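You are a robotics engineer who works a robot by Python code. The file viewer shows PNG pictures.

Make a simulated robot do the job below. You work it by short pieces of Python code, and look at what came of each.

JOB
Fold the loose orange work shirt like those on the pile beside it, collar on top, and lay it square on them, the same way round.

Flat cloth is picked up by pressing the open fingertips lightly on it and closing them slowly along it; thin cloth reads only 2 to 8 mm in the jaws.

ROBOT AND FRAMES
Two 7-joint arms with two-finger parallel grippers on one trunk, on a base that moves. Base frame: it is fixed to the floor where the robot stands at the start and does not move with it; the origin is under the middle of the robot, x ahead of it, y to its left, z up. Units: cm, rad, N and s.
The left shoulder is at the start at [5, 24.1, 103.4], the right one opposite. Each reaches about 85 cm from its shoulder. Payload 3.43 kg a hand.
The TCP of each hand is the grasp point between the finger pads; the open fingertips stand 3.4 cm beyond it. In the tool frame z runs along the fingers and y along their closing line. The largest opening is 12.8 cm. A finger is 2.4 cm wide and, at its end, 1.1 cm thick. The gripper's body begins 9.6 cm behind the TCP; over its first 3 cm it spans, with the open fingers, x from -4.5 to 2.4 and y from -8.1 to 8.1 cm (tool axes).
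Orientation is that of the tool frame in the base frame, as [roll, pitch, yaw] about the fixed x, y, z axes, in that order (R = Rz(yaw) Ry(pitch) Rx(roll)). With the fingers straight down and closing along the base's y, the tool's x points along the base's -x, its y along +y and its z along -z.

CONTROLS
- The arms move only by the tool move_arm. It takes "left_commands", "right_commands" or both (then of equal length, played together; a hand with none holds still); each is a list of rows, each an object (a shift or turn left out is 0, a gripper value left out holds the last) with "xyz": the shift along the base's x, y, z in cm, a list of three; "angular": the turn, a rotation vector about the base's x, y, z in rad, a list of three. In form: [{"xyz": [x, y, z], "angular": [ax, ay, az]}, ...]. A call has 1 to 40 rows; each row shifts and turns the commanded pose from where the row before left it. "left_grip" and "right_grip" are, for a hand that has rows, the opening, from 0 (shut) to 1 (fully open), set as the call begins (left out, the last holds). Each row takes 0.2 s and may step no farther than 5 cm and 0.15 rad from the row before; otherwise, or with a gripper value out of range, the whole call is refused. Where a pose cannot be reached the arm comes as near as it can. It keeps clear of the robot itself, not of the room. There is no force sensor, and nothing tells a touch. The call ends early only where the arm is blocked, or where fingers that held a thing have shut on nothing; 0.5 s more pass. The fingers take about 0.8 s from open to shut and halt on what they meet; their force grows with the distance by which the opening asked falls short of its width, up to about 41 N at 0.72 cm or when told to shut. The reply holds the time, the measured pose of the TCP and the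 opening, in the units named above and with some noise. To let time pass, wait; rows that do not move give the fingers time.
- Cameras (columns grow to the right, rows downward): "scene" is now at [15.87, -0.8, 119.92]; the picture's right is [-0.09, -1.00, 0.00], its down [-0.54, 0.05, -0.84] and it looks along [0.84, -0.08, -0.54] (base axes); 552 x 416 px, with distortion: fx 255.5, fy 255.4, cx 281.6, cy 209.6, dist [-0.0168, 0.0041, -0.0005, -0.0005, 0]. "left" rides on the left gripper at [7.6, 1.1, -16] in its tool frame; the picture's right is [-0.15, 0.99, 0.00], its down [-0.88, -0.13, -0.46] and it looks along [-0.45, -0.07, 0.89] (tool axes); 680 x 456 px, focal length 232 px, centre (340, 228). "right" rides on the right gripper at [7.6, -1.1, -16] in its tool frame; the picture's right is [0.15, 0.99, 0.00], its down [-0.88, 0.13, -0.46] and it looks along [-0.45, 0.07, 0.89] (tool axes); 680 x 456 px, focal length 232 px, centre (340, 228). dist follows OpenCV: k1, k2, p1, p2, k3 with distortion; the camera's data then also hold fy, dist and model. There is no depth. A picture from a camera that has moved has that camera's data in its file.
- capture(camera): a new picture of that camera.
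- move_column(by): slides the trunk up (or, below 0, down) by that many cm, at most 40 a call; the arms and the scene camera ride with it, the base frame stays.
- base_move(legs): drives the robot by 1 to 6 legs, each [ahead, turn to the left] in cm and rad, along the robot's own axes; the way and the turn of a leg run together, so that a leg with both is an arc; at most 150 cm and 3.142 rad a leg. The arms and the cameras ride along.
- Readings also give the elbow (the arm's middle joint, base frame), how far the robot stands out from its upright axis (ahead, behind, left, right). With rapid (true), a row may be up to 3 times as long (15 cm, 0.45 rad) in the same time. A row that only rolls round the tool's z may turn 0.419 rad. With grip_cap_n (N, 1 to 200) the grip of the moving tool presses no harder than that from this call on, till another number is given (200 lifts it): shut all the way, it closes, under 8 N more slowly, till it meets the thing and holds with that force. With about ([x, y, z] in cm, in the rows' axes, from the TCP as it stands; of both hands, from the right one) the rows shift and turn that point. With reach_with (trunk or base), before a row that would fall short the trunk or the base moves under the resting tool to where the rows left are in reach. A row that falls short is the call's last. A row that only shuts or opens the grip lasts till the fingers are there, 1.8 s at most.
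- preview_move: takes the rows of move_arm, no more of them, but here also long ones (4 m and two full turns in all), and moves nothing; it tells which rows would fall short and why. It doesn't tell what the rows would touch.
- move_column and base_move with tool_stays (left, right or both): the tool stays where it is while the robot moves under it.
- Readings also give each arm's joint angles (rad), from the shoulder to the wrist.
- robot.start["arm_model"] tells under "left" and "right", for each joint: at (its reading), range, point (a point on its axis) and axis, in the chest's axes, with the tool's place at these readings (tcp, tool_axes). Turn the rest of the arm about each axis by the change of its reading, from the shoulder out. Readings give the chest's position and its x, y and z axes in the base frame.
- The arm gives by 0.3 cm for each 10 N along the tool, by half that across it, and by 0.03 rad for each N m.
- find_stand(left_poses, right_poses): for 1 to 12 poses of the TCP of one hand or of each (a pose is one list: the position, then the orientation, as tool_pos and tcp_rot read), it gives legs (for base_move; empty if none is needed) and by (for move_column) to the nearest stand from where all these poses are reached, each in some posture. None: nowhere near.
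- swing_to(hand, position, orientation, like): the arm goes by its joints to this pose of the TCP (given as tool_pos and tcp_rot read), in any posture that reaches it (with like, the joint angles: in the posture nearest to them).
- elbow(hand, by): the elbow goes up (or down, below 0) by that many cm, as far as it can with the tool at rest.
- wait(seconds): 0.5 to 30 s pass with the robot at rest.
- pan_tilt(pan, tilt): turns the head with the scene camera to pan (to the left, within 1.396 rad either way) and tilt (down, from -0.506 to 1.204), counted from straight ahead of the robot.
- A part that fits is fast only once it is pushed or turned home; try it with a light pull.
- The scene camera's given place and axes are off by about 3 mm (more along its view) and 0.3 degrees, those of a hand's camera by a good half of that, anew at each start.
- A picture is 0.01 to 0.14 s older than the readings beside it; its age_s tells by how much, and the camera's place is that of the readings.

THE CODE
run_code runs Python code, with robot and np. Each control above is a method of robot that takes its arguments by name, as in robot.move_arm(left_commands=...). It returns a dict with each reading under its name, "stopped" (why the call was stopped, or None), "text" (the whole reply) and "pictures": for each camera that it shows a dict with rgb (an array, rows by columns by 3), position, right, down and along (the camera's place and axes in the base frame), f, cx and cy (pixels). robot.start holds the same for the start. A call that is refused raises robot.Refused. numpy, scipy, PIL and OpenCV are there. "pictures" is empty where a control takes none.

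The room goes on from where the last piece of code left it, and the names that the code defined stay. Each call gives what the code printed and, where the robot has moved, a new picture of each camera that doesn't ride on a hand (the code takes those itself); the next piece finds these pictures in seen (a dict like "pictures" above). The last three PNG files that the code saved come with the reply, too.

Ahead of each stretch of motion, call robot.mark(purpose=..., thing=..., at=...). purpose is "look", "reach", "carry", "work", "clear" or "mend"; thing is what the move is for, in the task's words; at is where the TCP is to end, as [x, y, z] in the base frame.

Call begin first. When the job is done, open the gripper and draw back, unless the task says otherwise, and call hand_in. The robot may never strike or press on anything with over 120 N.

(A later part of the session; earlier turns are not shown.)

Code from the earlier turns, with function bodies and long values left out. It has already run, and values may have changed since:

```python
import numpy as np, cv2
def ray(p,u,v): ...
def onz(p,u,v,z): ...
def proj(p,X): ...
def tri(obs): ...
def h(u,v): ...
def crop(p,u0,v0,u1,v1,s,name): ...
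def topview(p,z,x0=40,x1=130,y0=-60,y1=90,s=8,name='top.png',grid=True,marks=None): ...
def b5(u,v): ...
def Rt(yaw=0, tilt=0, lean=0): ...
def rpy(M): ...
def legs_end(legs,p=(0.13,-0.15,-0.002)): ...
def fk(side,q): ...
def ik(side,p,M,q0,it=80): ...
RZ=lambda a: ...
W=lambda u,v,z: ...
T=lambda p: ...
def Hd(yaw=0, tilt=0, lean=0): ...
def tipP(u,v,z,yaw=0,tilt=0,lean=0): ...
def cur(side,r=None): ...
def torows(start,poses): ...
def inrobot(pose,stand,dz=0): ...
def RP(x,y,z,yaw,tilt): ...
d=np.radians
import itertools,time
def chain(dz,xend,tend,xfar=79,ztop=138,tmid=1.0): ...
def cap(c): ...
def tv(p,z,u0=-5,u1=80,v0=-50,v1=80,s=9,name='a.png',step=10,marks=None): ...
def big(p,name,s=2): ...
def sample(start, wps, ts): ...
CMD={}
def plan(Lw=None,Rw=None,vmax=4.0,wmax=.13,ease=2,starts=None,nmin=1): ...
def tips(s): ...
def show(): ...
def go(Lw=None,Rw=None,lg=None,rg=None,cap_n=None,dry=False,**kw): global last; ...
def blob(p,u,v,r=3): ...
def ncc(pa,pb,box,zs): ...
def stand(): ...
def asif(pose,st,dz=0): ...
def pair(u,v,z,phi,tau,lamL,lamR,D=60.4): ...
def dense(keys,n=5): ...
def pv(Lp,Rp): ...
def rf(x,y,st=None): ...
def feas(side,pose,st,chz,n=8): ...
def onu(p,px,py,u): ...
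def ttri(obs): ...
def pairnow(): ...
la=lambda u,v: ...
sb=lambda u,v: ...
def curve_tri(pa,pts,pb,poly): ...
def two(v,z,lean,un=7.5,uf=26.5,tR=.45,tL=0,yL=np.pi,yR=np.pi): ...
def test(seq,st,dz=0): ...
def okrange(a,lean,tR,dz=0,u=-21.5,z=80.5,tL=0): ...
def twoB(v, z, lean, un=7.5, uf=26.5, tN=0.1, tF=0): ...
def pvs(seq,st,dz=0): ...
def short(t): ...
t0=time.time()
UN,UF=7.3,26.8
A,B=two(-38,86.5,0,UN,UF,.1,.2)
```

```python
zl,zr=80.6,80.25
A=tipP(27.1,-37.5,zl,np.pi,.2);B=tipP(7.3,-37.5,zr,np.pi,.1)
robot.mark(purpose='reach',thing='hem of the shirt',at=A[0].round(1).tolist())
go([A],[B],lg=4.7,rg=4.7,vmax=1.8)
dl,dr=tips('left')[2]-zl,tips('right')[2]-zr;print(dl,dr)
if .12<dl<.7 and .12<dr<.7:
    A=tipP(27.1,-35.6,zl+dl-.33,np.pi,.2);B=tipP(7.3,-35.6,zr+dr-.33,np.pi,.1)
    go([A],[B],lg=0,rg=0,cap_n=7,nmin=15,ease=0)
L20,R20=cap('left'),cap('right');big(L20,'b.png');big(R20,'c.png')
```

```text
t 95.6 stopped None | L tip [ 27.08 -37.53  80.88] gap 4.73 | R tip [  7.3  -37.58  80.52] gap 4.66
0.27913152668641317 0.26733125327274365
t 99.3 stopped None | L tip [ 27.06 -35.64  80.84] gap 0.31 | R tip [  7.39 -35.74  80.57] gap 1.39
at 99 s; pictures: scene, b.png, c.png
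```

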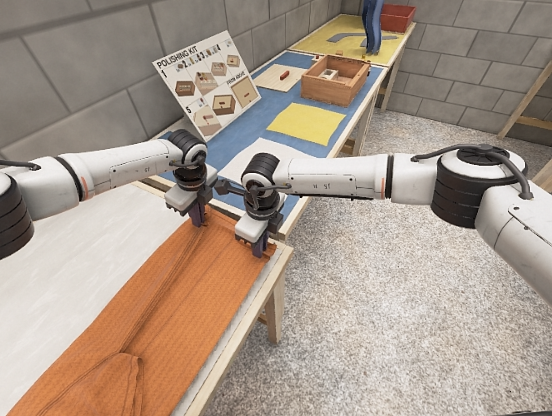

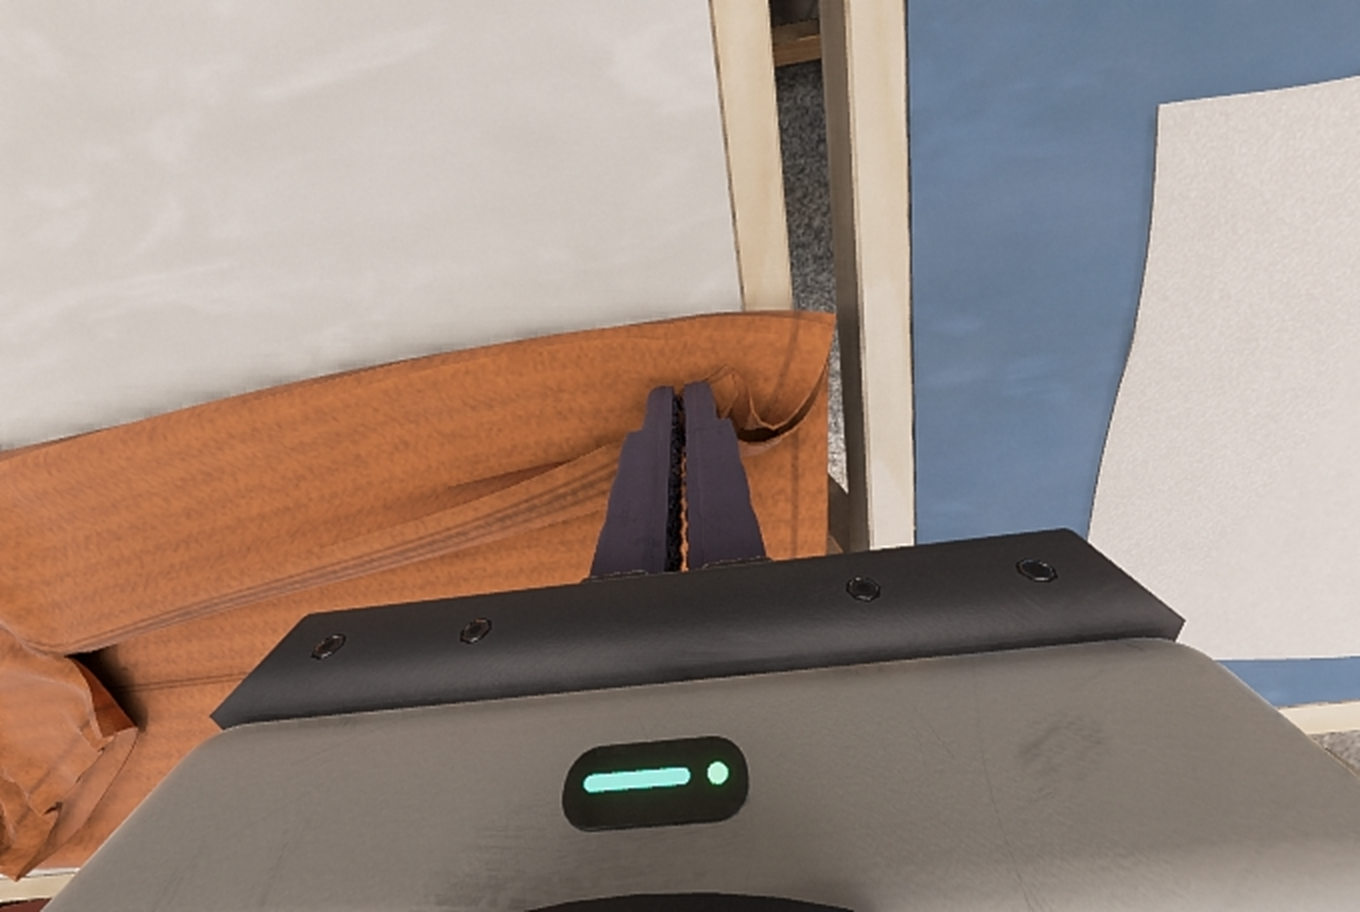

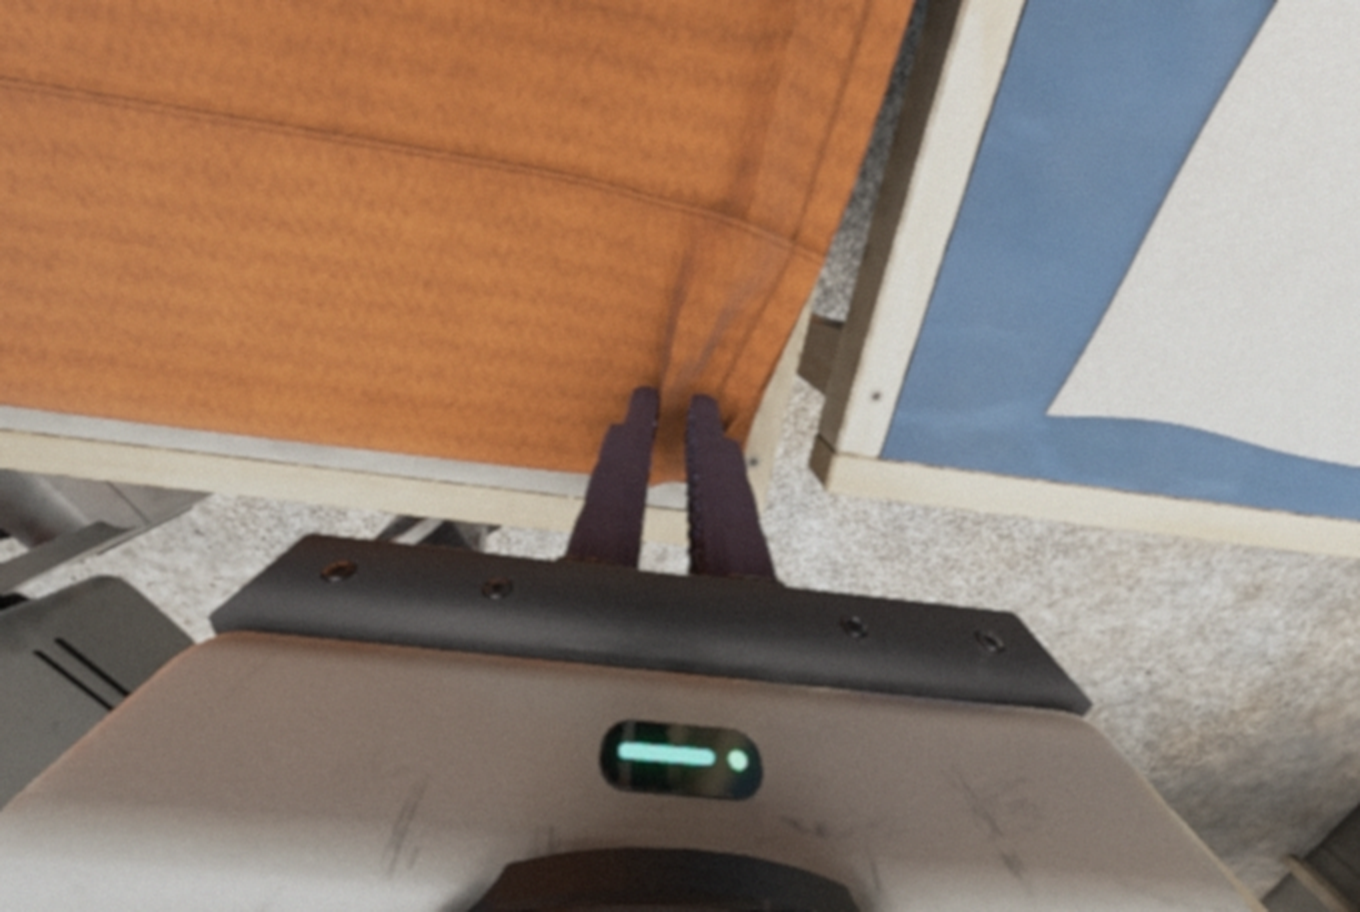

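```python
seq=[tipP(27.1,-37.4,80.75,np.pi,.2),tipP(28.5,-37.4,83,np.pi,.22),tipP(30.2,-37.4,82.5,np.pi,.25),tipP(30.2,-37.4,80.35,np.pi,.25)]
txt=pv(seq,None);print(txt)
if 'every' in txt:
    robot.mark(purpose='mend',thing='hem of the shirt',at=seq[-1][0].round(1).tolist())
    go(seq[:1],None,lg=4.7,cap_n=200,nmin=3,ease=0)
    go(seq[1:],None,vmax=1.3,ease=1)
    L21=cap('left');big(L21,'b.png')
```

```text
every row is in reach
t 101.0 stopped None | L tip [ 27.19 -37.34  80.9 ] gap 4.7 | R tip [  7.39 -35.74  80.57] gap 1.39
t 102.6 stopped None | L tip [ 30.26 -37.35  80.64] gap 4.68 | R tip [  7.38 -35.73  80.58] gap 1.39
at 103 s; pictures: scene, b.png
```

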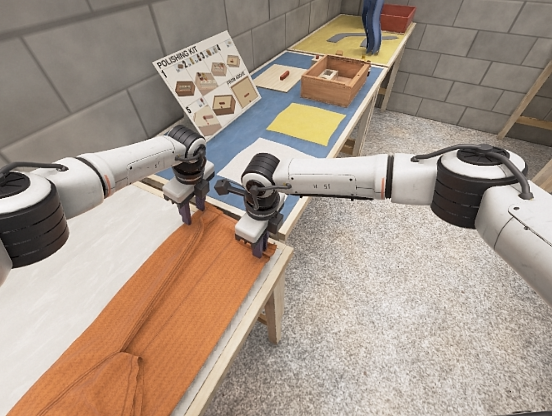

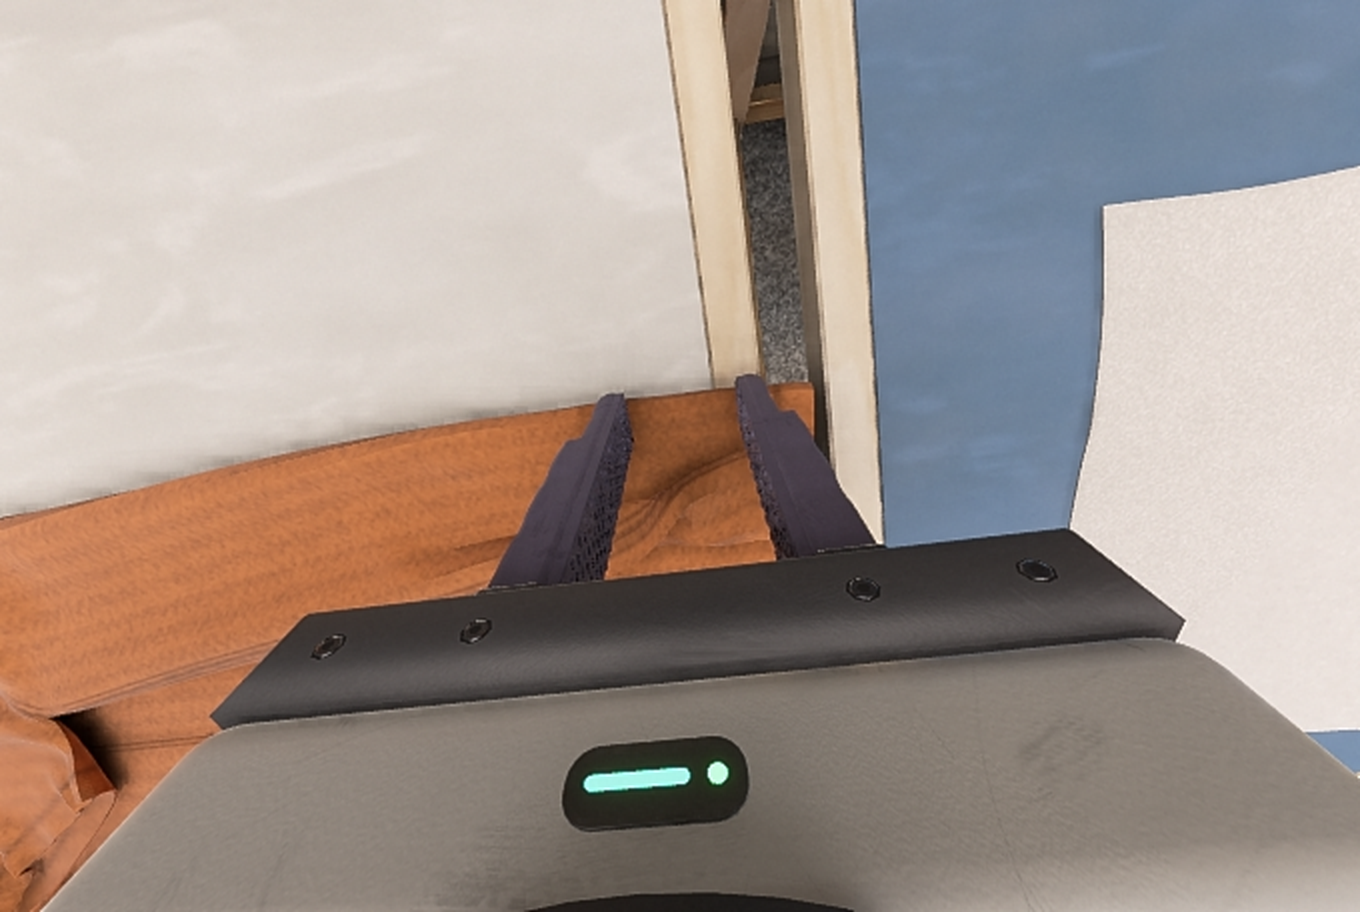

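```python
A=tipP(30.2,-35.6,80.28,np.pi,.25)
robot.mark(purpose='reach',thing='hem of the shirt',at=A[0].round(1).tolist())
go([A],None,lg=0,cap_n=7,nmin=15,ease=0)
L22=cap('left');big(L22,'b.png')
```

```text
t 105.8 stopped None | L tip [ 30.27 -35.79  80.74] gap 1.01 | R tip [  7.38 -35.73  80.57] gap 1.39
at 106 s; pictures: scene, b.png
```

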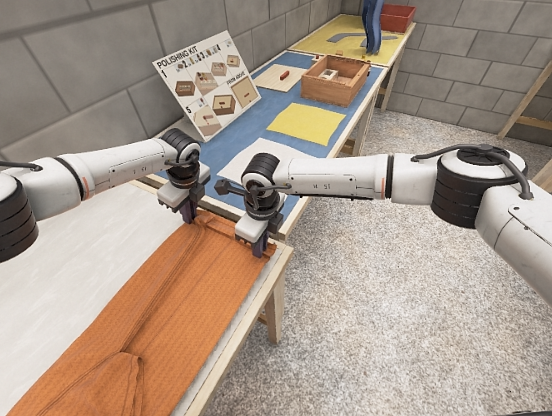

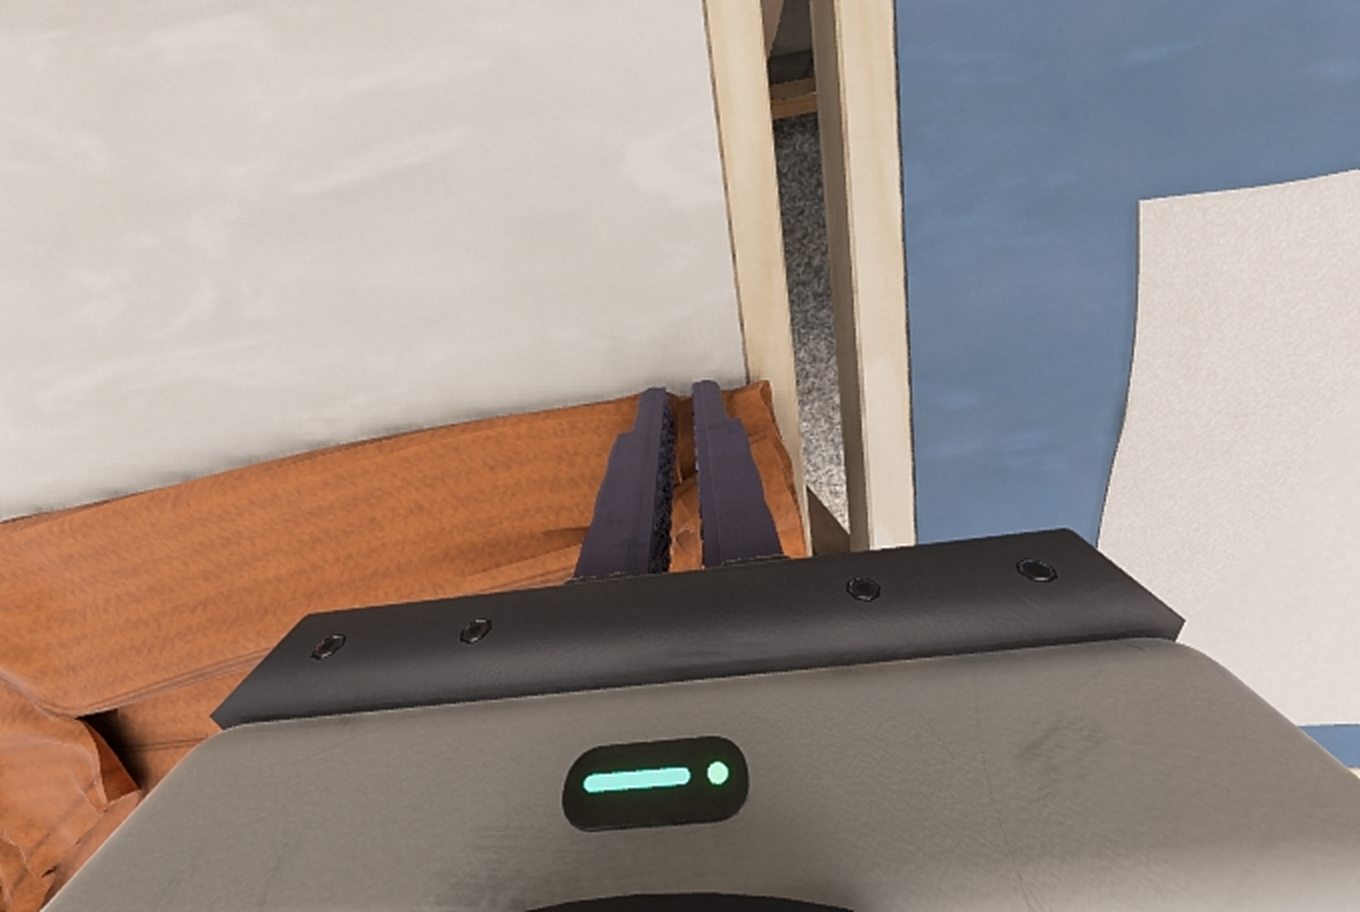

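```python
def hem(v,z,lean=0,tR=.1,tL=.25): return tipP(30.2,v,z,np.pi,tL,lean),tipP(7.35,v,z,np.pi,tR,lean)
for a in (-56,-40,-25,-14,-10):
    st=(-21.5,6.5,d(a));print(a,short(pvs([hem(-12,100),hem(-9,100.5)],st)),short(pvs([hem(-9,100.5),hem(5,93),hem(14,84,0)],st)),short(pvs([hem(-9,100.5),hem(5,93),hem(14,84,-.2)],st)))
seq=[hem(-35.2,83.5),hem(-31.5,91.5),hem(-22,98.5),hem(-9,100.5)]
robot.mark(purpose='work',thing='hem of the shirt',at=seq[-1][0][0].round(1).tolist())
go([CMD['left']],[CMD['right']],lg=0,rg=0,cap_n=200)
if go([p for p,q in seq],[q for p,q in seq],vmax=2.8,ease=3):
    S23,L23,R23=cap('scene'),cap('left'),cap('right');big(L23,'b.png');big(R23,'c.png')
```

```text
-56 ok R R
-40 ok R R
-25 ok R R
-14 ok ok R
-10 ok ok R
t 106.6 stopped None | L tip [ 30.29 -35.69  80.77] gap 0.65 | R tip [  7.4  -35.59  80.64] gap 0.7
t 111.0 stopped None | L tip [ 30.28  -8.96 100.7 ] gap 0.65 | R tip [  7.36  -8.96 100.6 ] gap 0.67
at 112 s; pictures: scene, b.png, c.png
```

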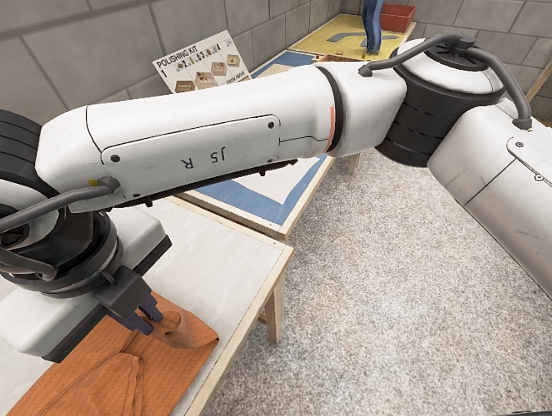

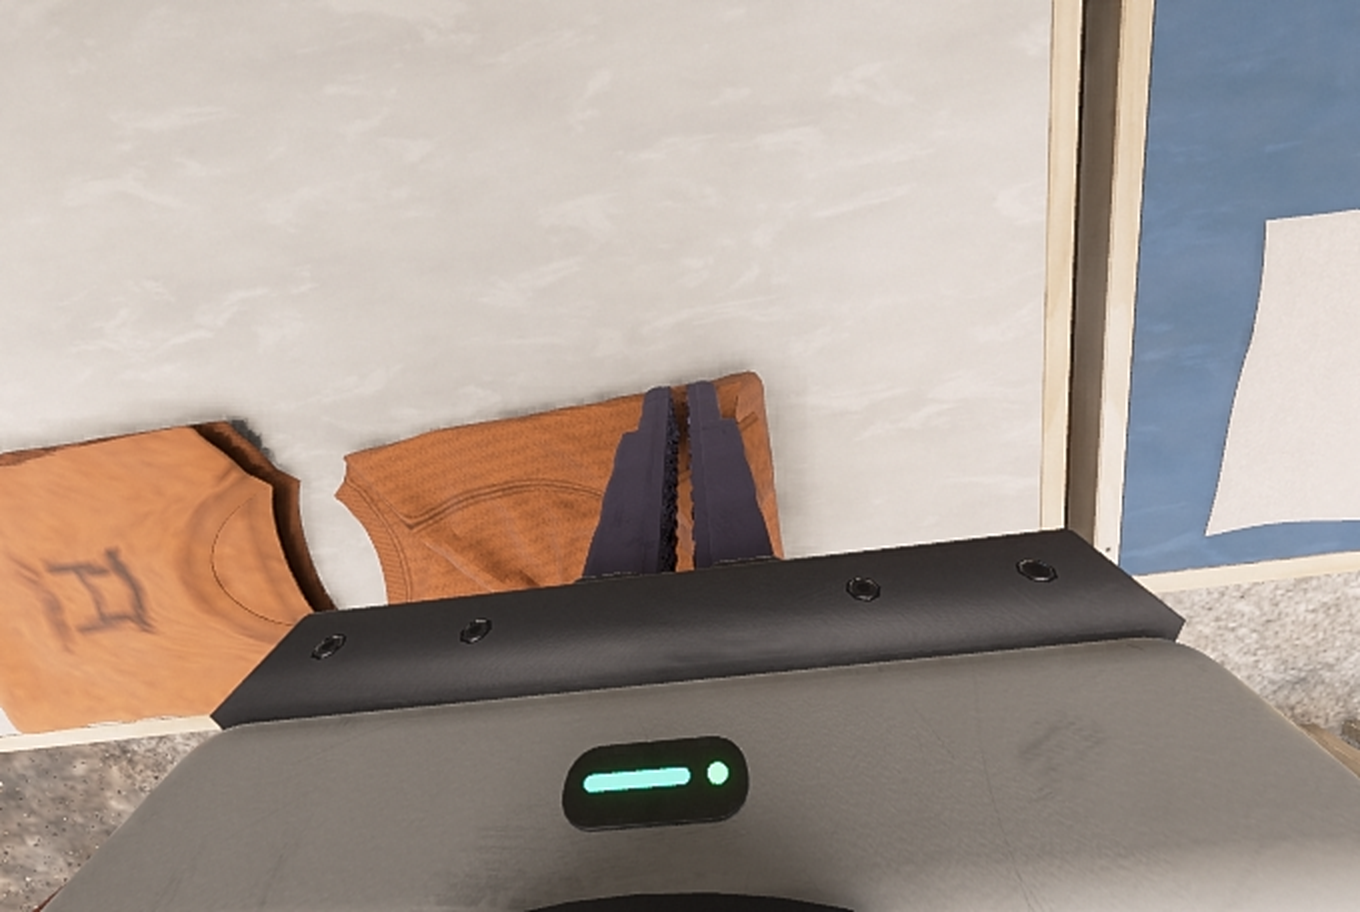

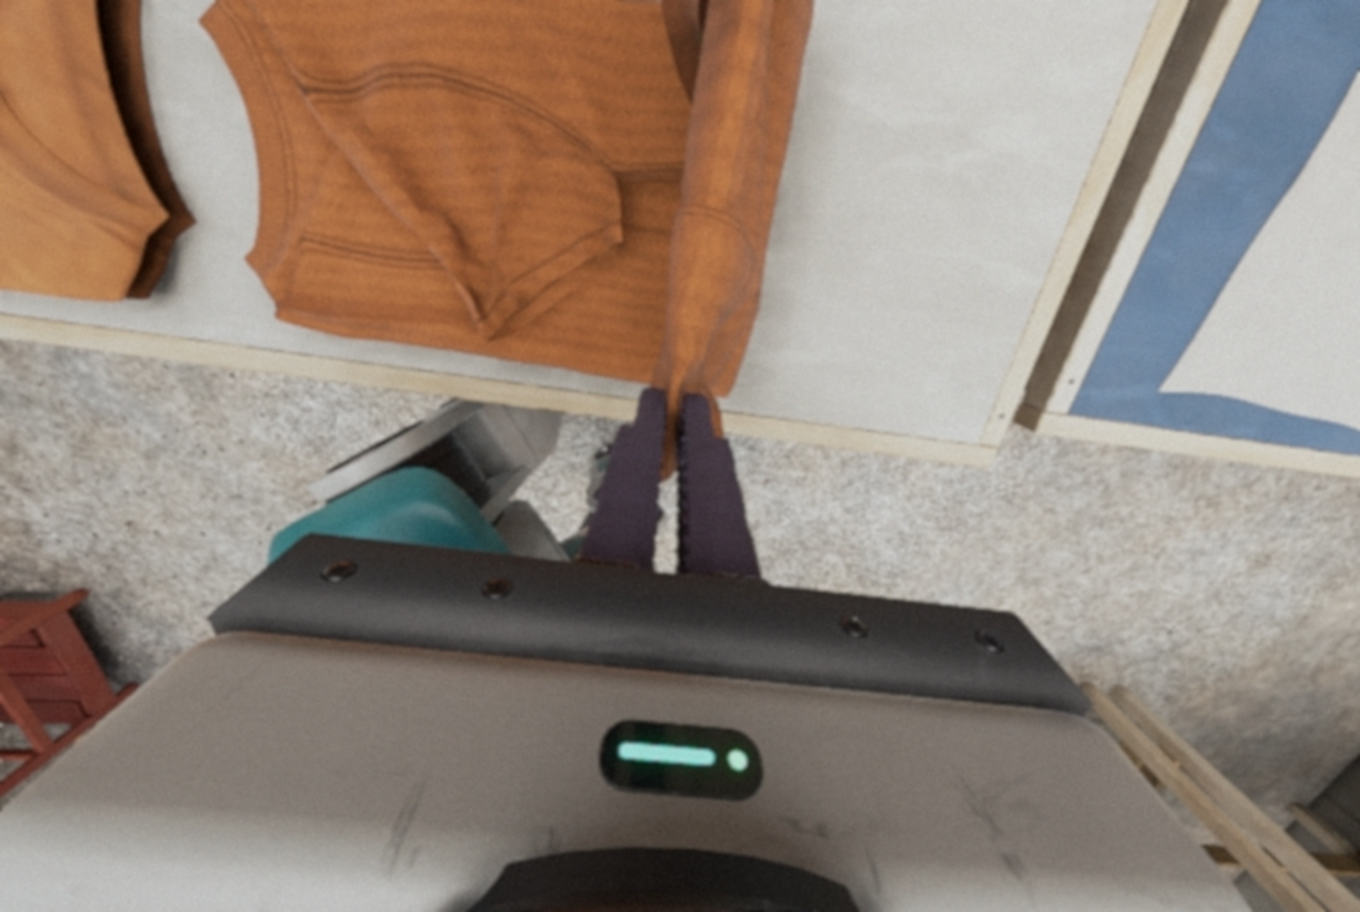

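```python
robot.mark(purpose='work',thing='hem of the shirt',at=hem(12,84.5)[0][0].round(1).tolist())
last=robot.base_move(legs=[[0,d(-13)-stand()[2]]],tool_stays='both');CMD.clear();show();print(stand())
if not last['stopped']:
    seq=[hem(-1,98),hem(7,91.5),hem(11.5,84.5)]
    if go([p for p,q in seq],[q for p,q in seq],vmax=2.6,ease=3):
        S24,L24,R24=cap('scene'),cap('left'),cap('right');big(R24,'c.png');tv(L24,81,10,40,-25,40,s=18,name='a.png',step=5);tv(R24,81,-3,27,-25,40,s=18,name='b.png',step=5)
```

```text
t 118.7 stopped None | L tip [ 30.2   -9.07 100.7 ] gap 0.65 | R tip [  7.33  -9.11 100.6 ] gap 0.67
(np.float64(-21.352527687614813), np.float64(6.571222211251319), -0.2313)
t 122.7 stopped None | L tip [30.23 11.49 84.47] gap 0.62 | R tip [ 7.38 11.52 84.48] gap 0.67
at 123 s; pictures: scene, c.png, a.png, b.png
```

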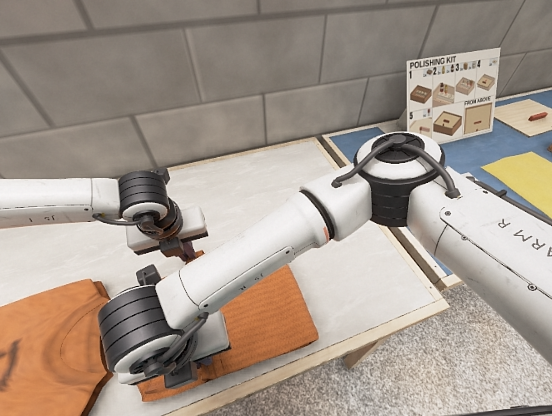

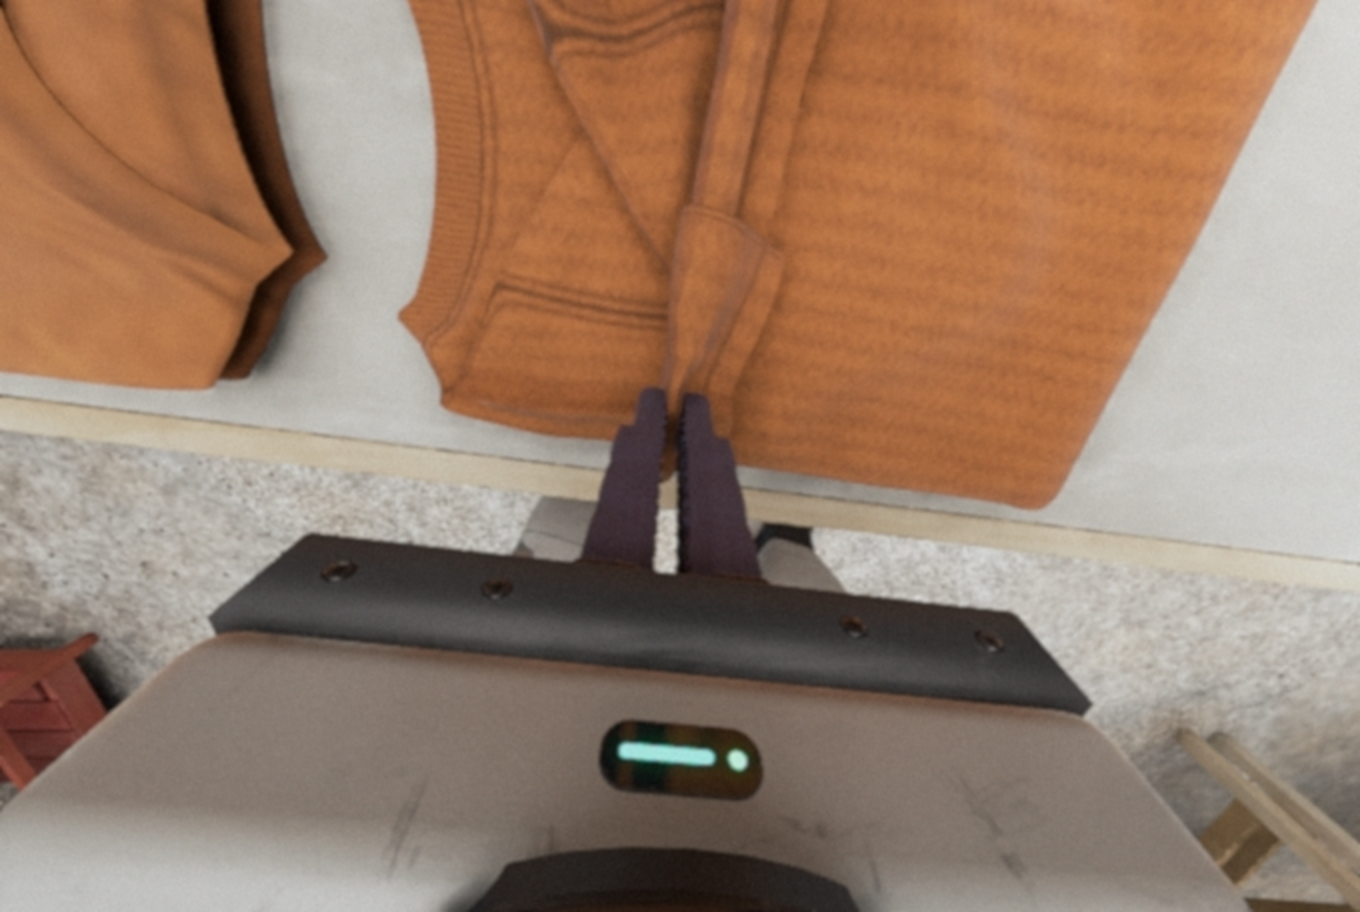

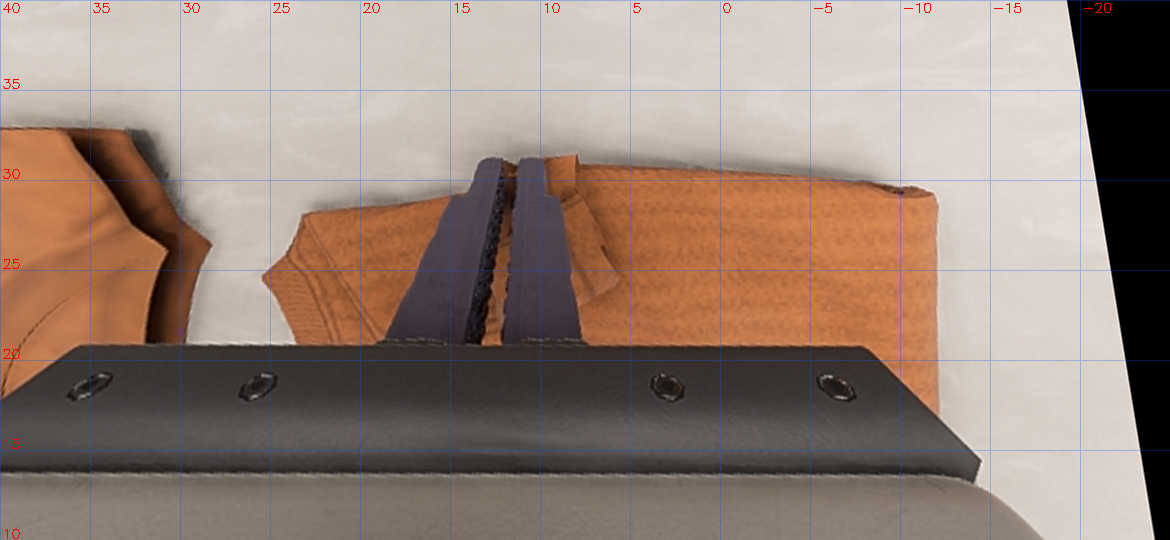

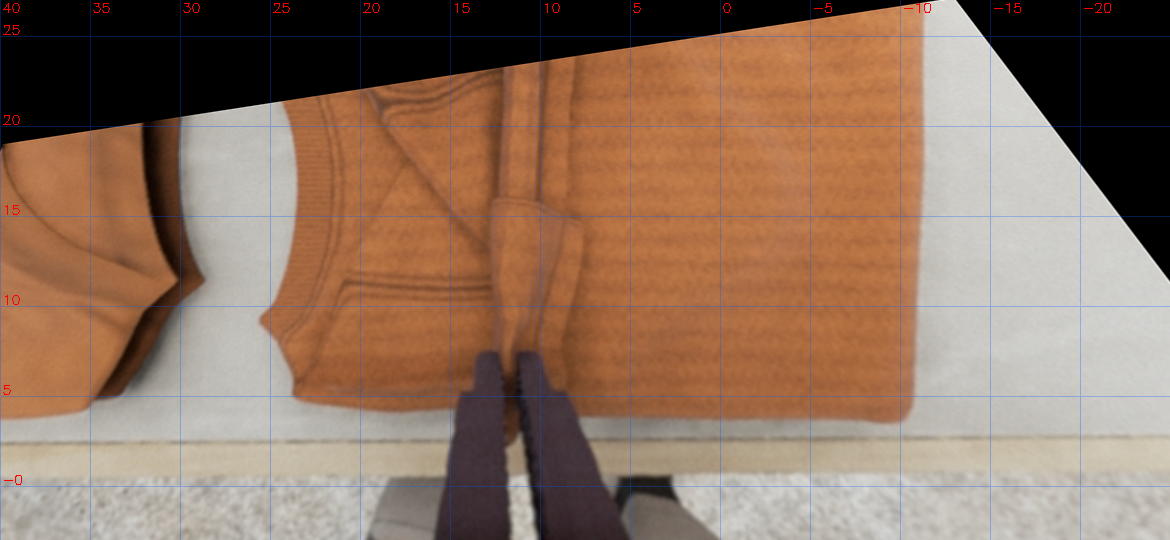

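```python
A=tipP(30.0,15.0,82.9,np.pi,.25);B=tipP(7.35,13.6,82.9,np.pi,.1)
A1=tipP(30.0,16.0,83.2,np.pi,.25);B1=tipP(7.35,14.6,83.2,np.pi,.1,.02)
A2=tipP(29.5,18,85,np.pi,.25,.05);B2=tipP(7.8,16.5,85,np.pi,.1,.08)
A3=tipP(29,14,93,np.pi,.2,.05);B3=tipP(8.3,12,93,np.pi,.1,.08)
txt=pv([A,A1,A2,A3],[B,B1,B2,B3]);print(txt)
if 'every' in txt:
    robot.mark(purpose='work',thing='hem of the shirt',at=A[0].round(1).tolist())
    go([A],[B],vmax=1.2,ease=1)
    robot.mark(purpose='clear',thing='hem of the shirt',at=A3[0].round(1).tolist())
    go([A1],[B1],lg=3,rg=3,nmin=3,ease=0)
    go([A2,A3],[B2,B3],vmax=2.5,ease=1)
    S25,L25,R25=cap('scene'),cap('left'),cap('right');big(R25,'c.png');tv(L25,81.3,10,40,-25,40,s=18,name='a.png',step=5);tv(R25,81.3,-3,32,-25,40,s=18,name='b.png',step=5)
```

```text
every row is in reach
t 124.4 stopped None | L tip [30.03 15.01 82.9 ] gap 0.65 | R tip [ 7.34 13.55 82.92] gap 0.7
t 125.5 stopped None | L tip [30.03 16.03 83.22] gap 3.05 | R tip [ 7.36 14.59 83.24] gap 3.0
t 127.2 stopped None | L tip [29.   14.01 93.04] gap 3.05 | R tip [ 8.31 11.99 93.1 ] gap 3.0
at 127 s; pictures: scene, c.png, a.png, b.png
```

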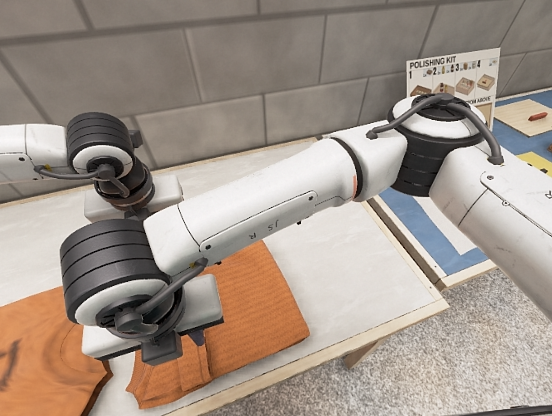

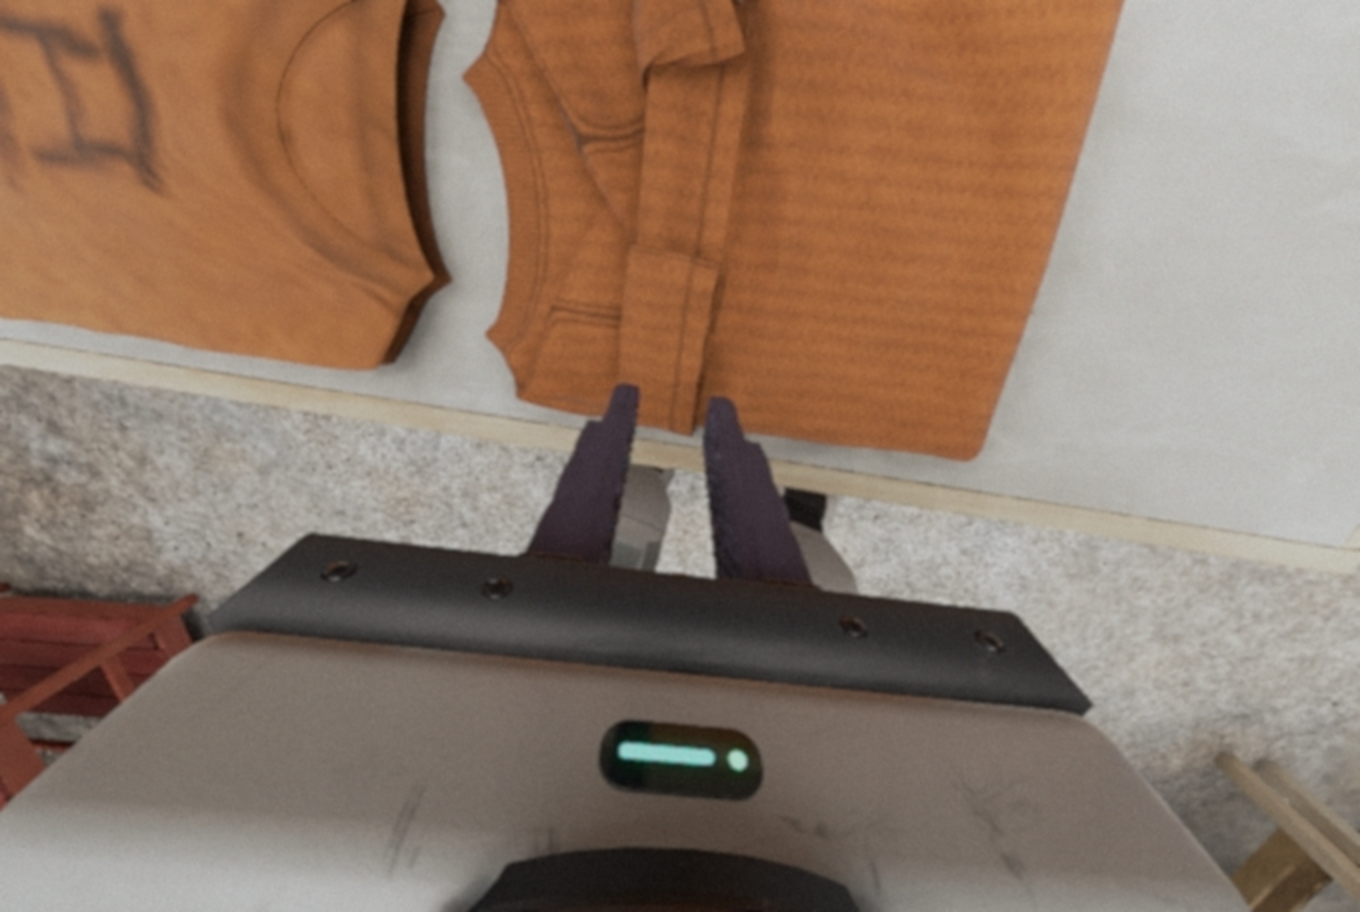

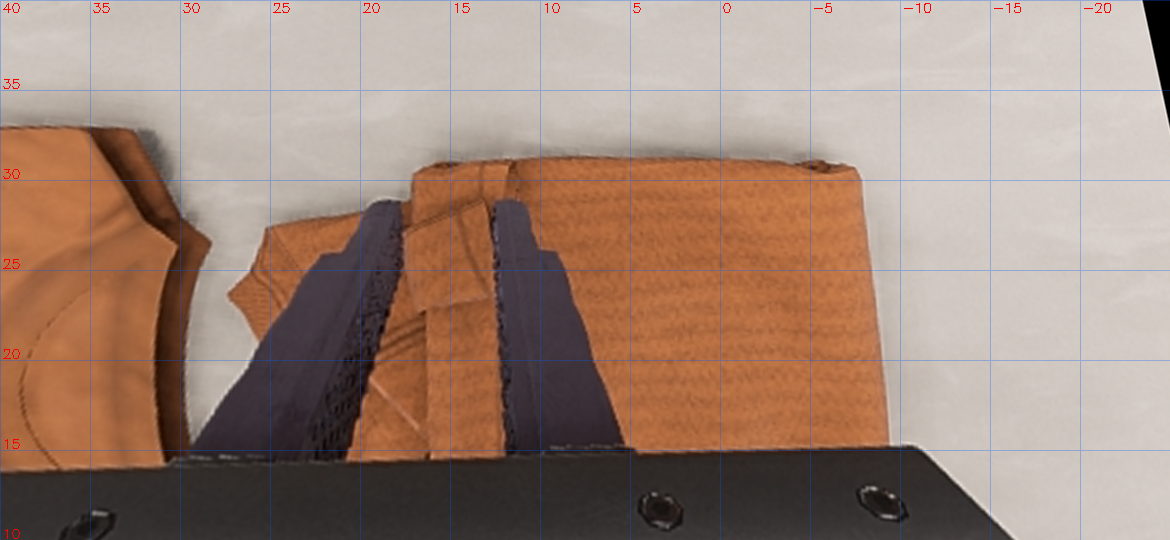

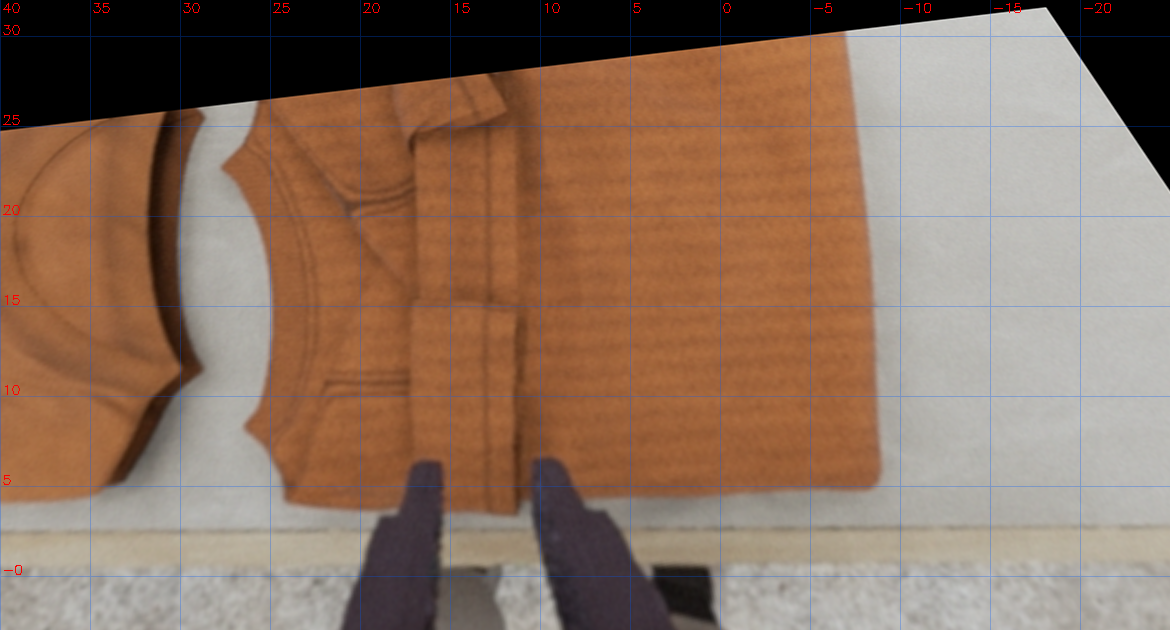

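```python
t0=time.time()
def fe(v,z,lean,un=8,uf=27.8,tR=.08,tL=.12): return tipP(uf,v,z,np.pi,tL,lean),tipP(un,v,z,np.pi,tR,lean)
s=stand()
for a in (-22,-30,-38,-46):
    st=(s[0],s[1],d(a))
    print('pick',a,short(pvs([fe(-6,88,.15),fe(-6,80.4,.15),fe(-4,80.6,.28)],st)),[(v,l,short(pvs([fe(-4,81,.28),fe(-3,100,.1),fe(v,123,l)],st))) for v,l in ((-6,-.3),(-12,-.45),(0,0))])
for a in (-45,-52,-60):
  for vs in (70,75,80):
    st=(-24,vs,d(a))
    print('lay',a,vs,short(pvs([fe(vs-25,123,-.45),fe(23,120,-.6)],st)),short(pvs([fe(vs-25,123,-.45),fe(27,117,-.55),fe(45,101,-.4)],st)),[short(pvs([fe(45,101,-.4),fe(62.5,85.5,l)],st)) for l in (-.4,-.25,-.1)],round(time.time()-t0))
```

```text
pick -22 ok [(-6, -0.3, 'ok'), (-12, -0.45, 'ok'), (0, 0, 'ok')]
pick -30 ok [(-6, -0.3, 'ok'), (-12, -0.45, 'ok'), (0, 0, 'ok')]
pick -38 ok [(-6, -0.3, 'ok'), (-12, -0.45, 'ok'), (0, 0, 'ok')]
pick -46 ok [(-6, -0.3, 'R'), (-12, -0.45, 'R'), (0, 0, 'R')]
lay -45 70 ok ok ['R', 'R', 'R'] 3
lay -45 75 ok ok ['R', 'R', 'ok'] 4
lay -45 80 L L ['R', 'ok', 'ok'] 5
lay -52 70 R R ['R', 'R', 'R'] 6
lay -52 75 R R ['R', 'R', 'R'] 7
lay -52 80 LR R ['R', 'R', 'ok'] 8
lay -60 70 R R ['R', 'R', 'R'] 10
lay -60 75 R R ['R', 'R', 'R'] 11
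lay -60 80 R R ['R', 'R', 'R'] 12
at 127 s; pictures: scene
```

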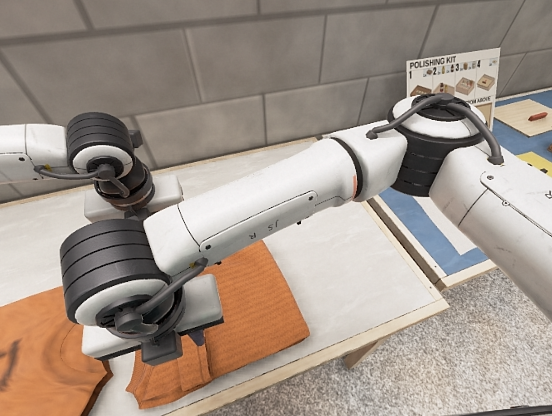

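```python
t0=time.time()
for tR,tL in ((.08,.12),(0,.05),(0,.2)):
    print('here',tR,tL,pvs([fe(-6,88,.15,8,27.8,tR,tL),fe(-6,80.4,.15,8,27.8,tR,tL),fe(-4,80.6,.25,8,27.8,tR,tL),fe(-3,100,.1,8,27.8,tR,tL),fe(-6,123,-.3,8,27.8,tR,tL)],stand())[:150])
for us in (-22,-25):
 for a,vss in ((-15,(48,52,56)),(-25,(56,60,64)),(-35,(64,68,72))):
  for vs in vss:
    st=(us,vs,d(a))
    print('lay',us,a,vs,[short(pvs([fe(vs-15,123,-.3),fe(23,120,l)],st)) for l in (-.35,-.55,-.7)],short(pvs([fe(vs-15,123,-.3),fe(27,117,-.55),fe(45,101,-.4)],st)),[short(pvs([fe(45,101,-.4),fe(62.5,85.5,l)],st)) for l in (-.3,-.15,0)],round(time.time()-t0))
```

```text
here 0.08 0.12 every row is in reach
here 0 0.05 every row is in reach
here 0 0.2 every row is in reach
lay -22 -15 48 ['ok', 'ok', 'ok'] R ['R', 'R', 'R'] 2
lay -22 -15 52 ['ok', 'ok', 'ok'] ok ['R', 'R', 'R'] 3
lay -22 -15 56 ['L', 'ok', 'ok'] ok ['R', 'R', 'ok'] 4
lay -22 -25 56 ['ok', 'ok', 'ok'] ok ['R', 'R', 'R'] 5
lay -22 -25 60 ['L', 'ok', 'ok'] ok ['R', 'R', 'ok'] 6
lay -22 -25 64 ['L', 'ok', 'ok'] ok ['R', 'ok', 'ok'] 8
lay -22 -35 64 ['ok', 'ok', 'ok'] ok ['R', 'R', 'ok'] 9
lay -22 -35 68 ['L', 'ok', 'ok'] ok ['R', 'ok', 'ok'] 10
lay -22 -35 72 ['L', 'L', 'ok'] ok ['R', 'ok', 'ok'] 11
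lay -25 -15 48 ['ok', 'ok', 'ok'] ok ['R', 'R', 'R'] 12
lay -25 -15 52 ['L', 'ok', 'ok'] ok ['R', 'R', 'R'] 14
lay -25 -15 56 ['L', 'ok', 'ok'] ok ['R', 'R', 'ok'] 15
lay -25 -25 56 ['ok', 'ok', 'ok'] ok ['R', 'R', 'R'] 16
lay -25 -25 60 ['L', 'ok', 'ok'] ok ['R', 'R', 'ok'] 18
lay -25 -25 64 ['L', 'L', 'ok'] ok ['R', 'ok', 'ok'] 19
lay -25 -35 64 ['L', 'ok', 'ok'] ok ['R', 'R', 'R'] 20
lay -25 -35 68 ['L', 'ok', 'ok'] ok ['R', 'R', 'ok'] 21
lay -25 -35 72 ['L', 'L', 'ok'] ok ['R', 'ok', 'ok'] 23
at 127 s; pictures: scene
```

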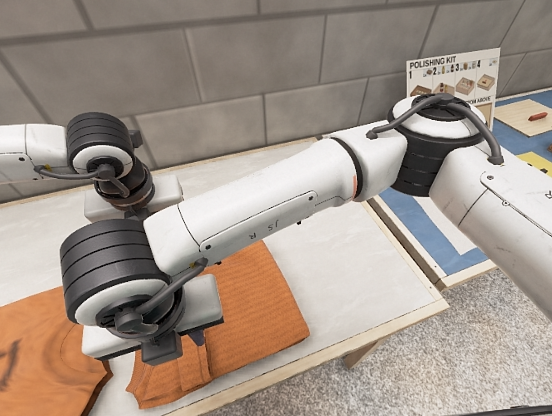

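```python
def tp2(u,v,z,tilt,lean,phi=0):
    M=RZ(phi)@Hd(np.pi,tilt,lean);return (W(u,v,z)-3.4*M[:,2],M)
PH=.06
A=tp2(27.8,-5.4,86.5,.08,.15,PH);B=tp2(8,-6.6,86.5,.03,.15,PH)
Am=tp2(28.4,3,91.5,.15,.1,PH/2);Bm=tp2(8.1,1.5,91.5,.06,.12,PH/2)
robot.mark(purpose='reach',thing='folded edge of the shirt',at=A[0].round(1).tolist())
if go([Am,A],[Bm,B],lg=5.8,rg=5.8,vmax=4):
    S26,L26,R26=cap('scene'),cap('left'),cap('right');big(L26,'c.png');tv(L26,81.2,12,40,-25,35,s=20,name='a.png',step=5);tv(R26,81.2,-3,27,-25,35,s=20,name='b.png',step=5)
```

```text
t 129.2 stopped None | L tip [27.77 -5.33 86.45] gap 5.83 | R tip [ 7.88 -6.62 86.47] gap 5.78
at 129 s; pictures: scene, c.png, a.png, b.png
```

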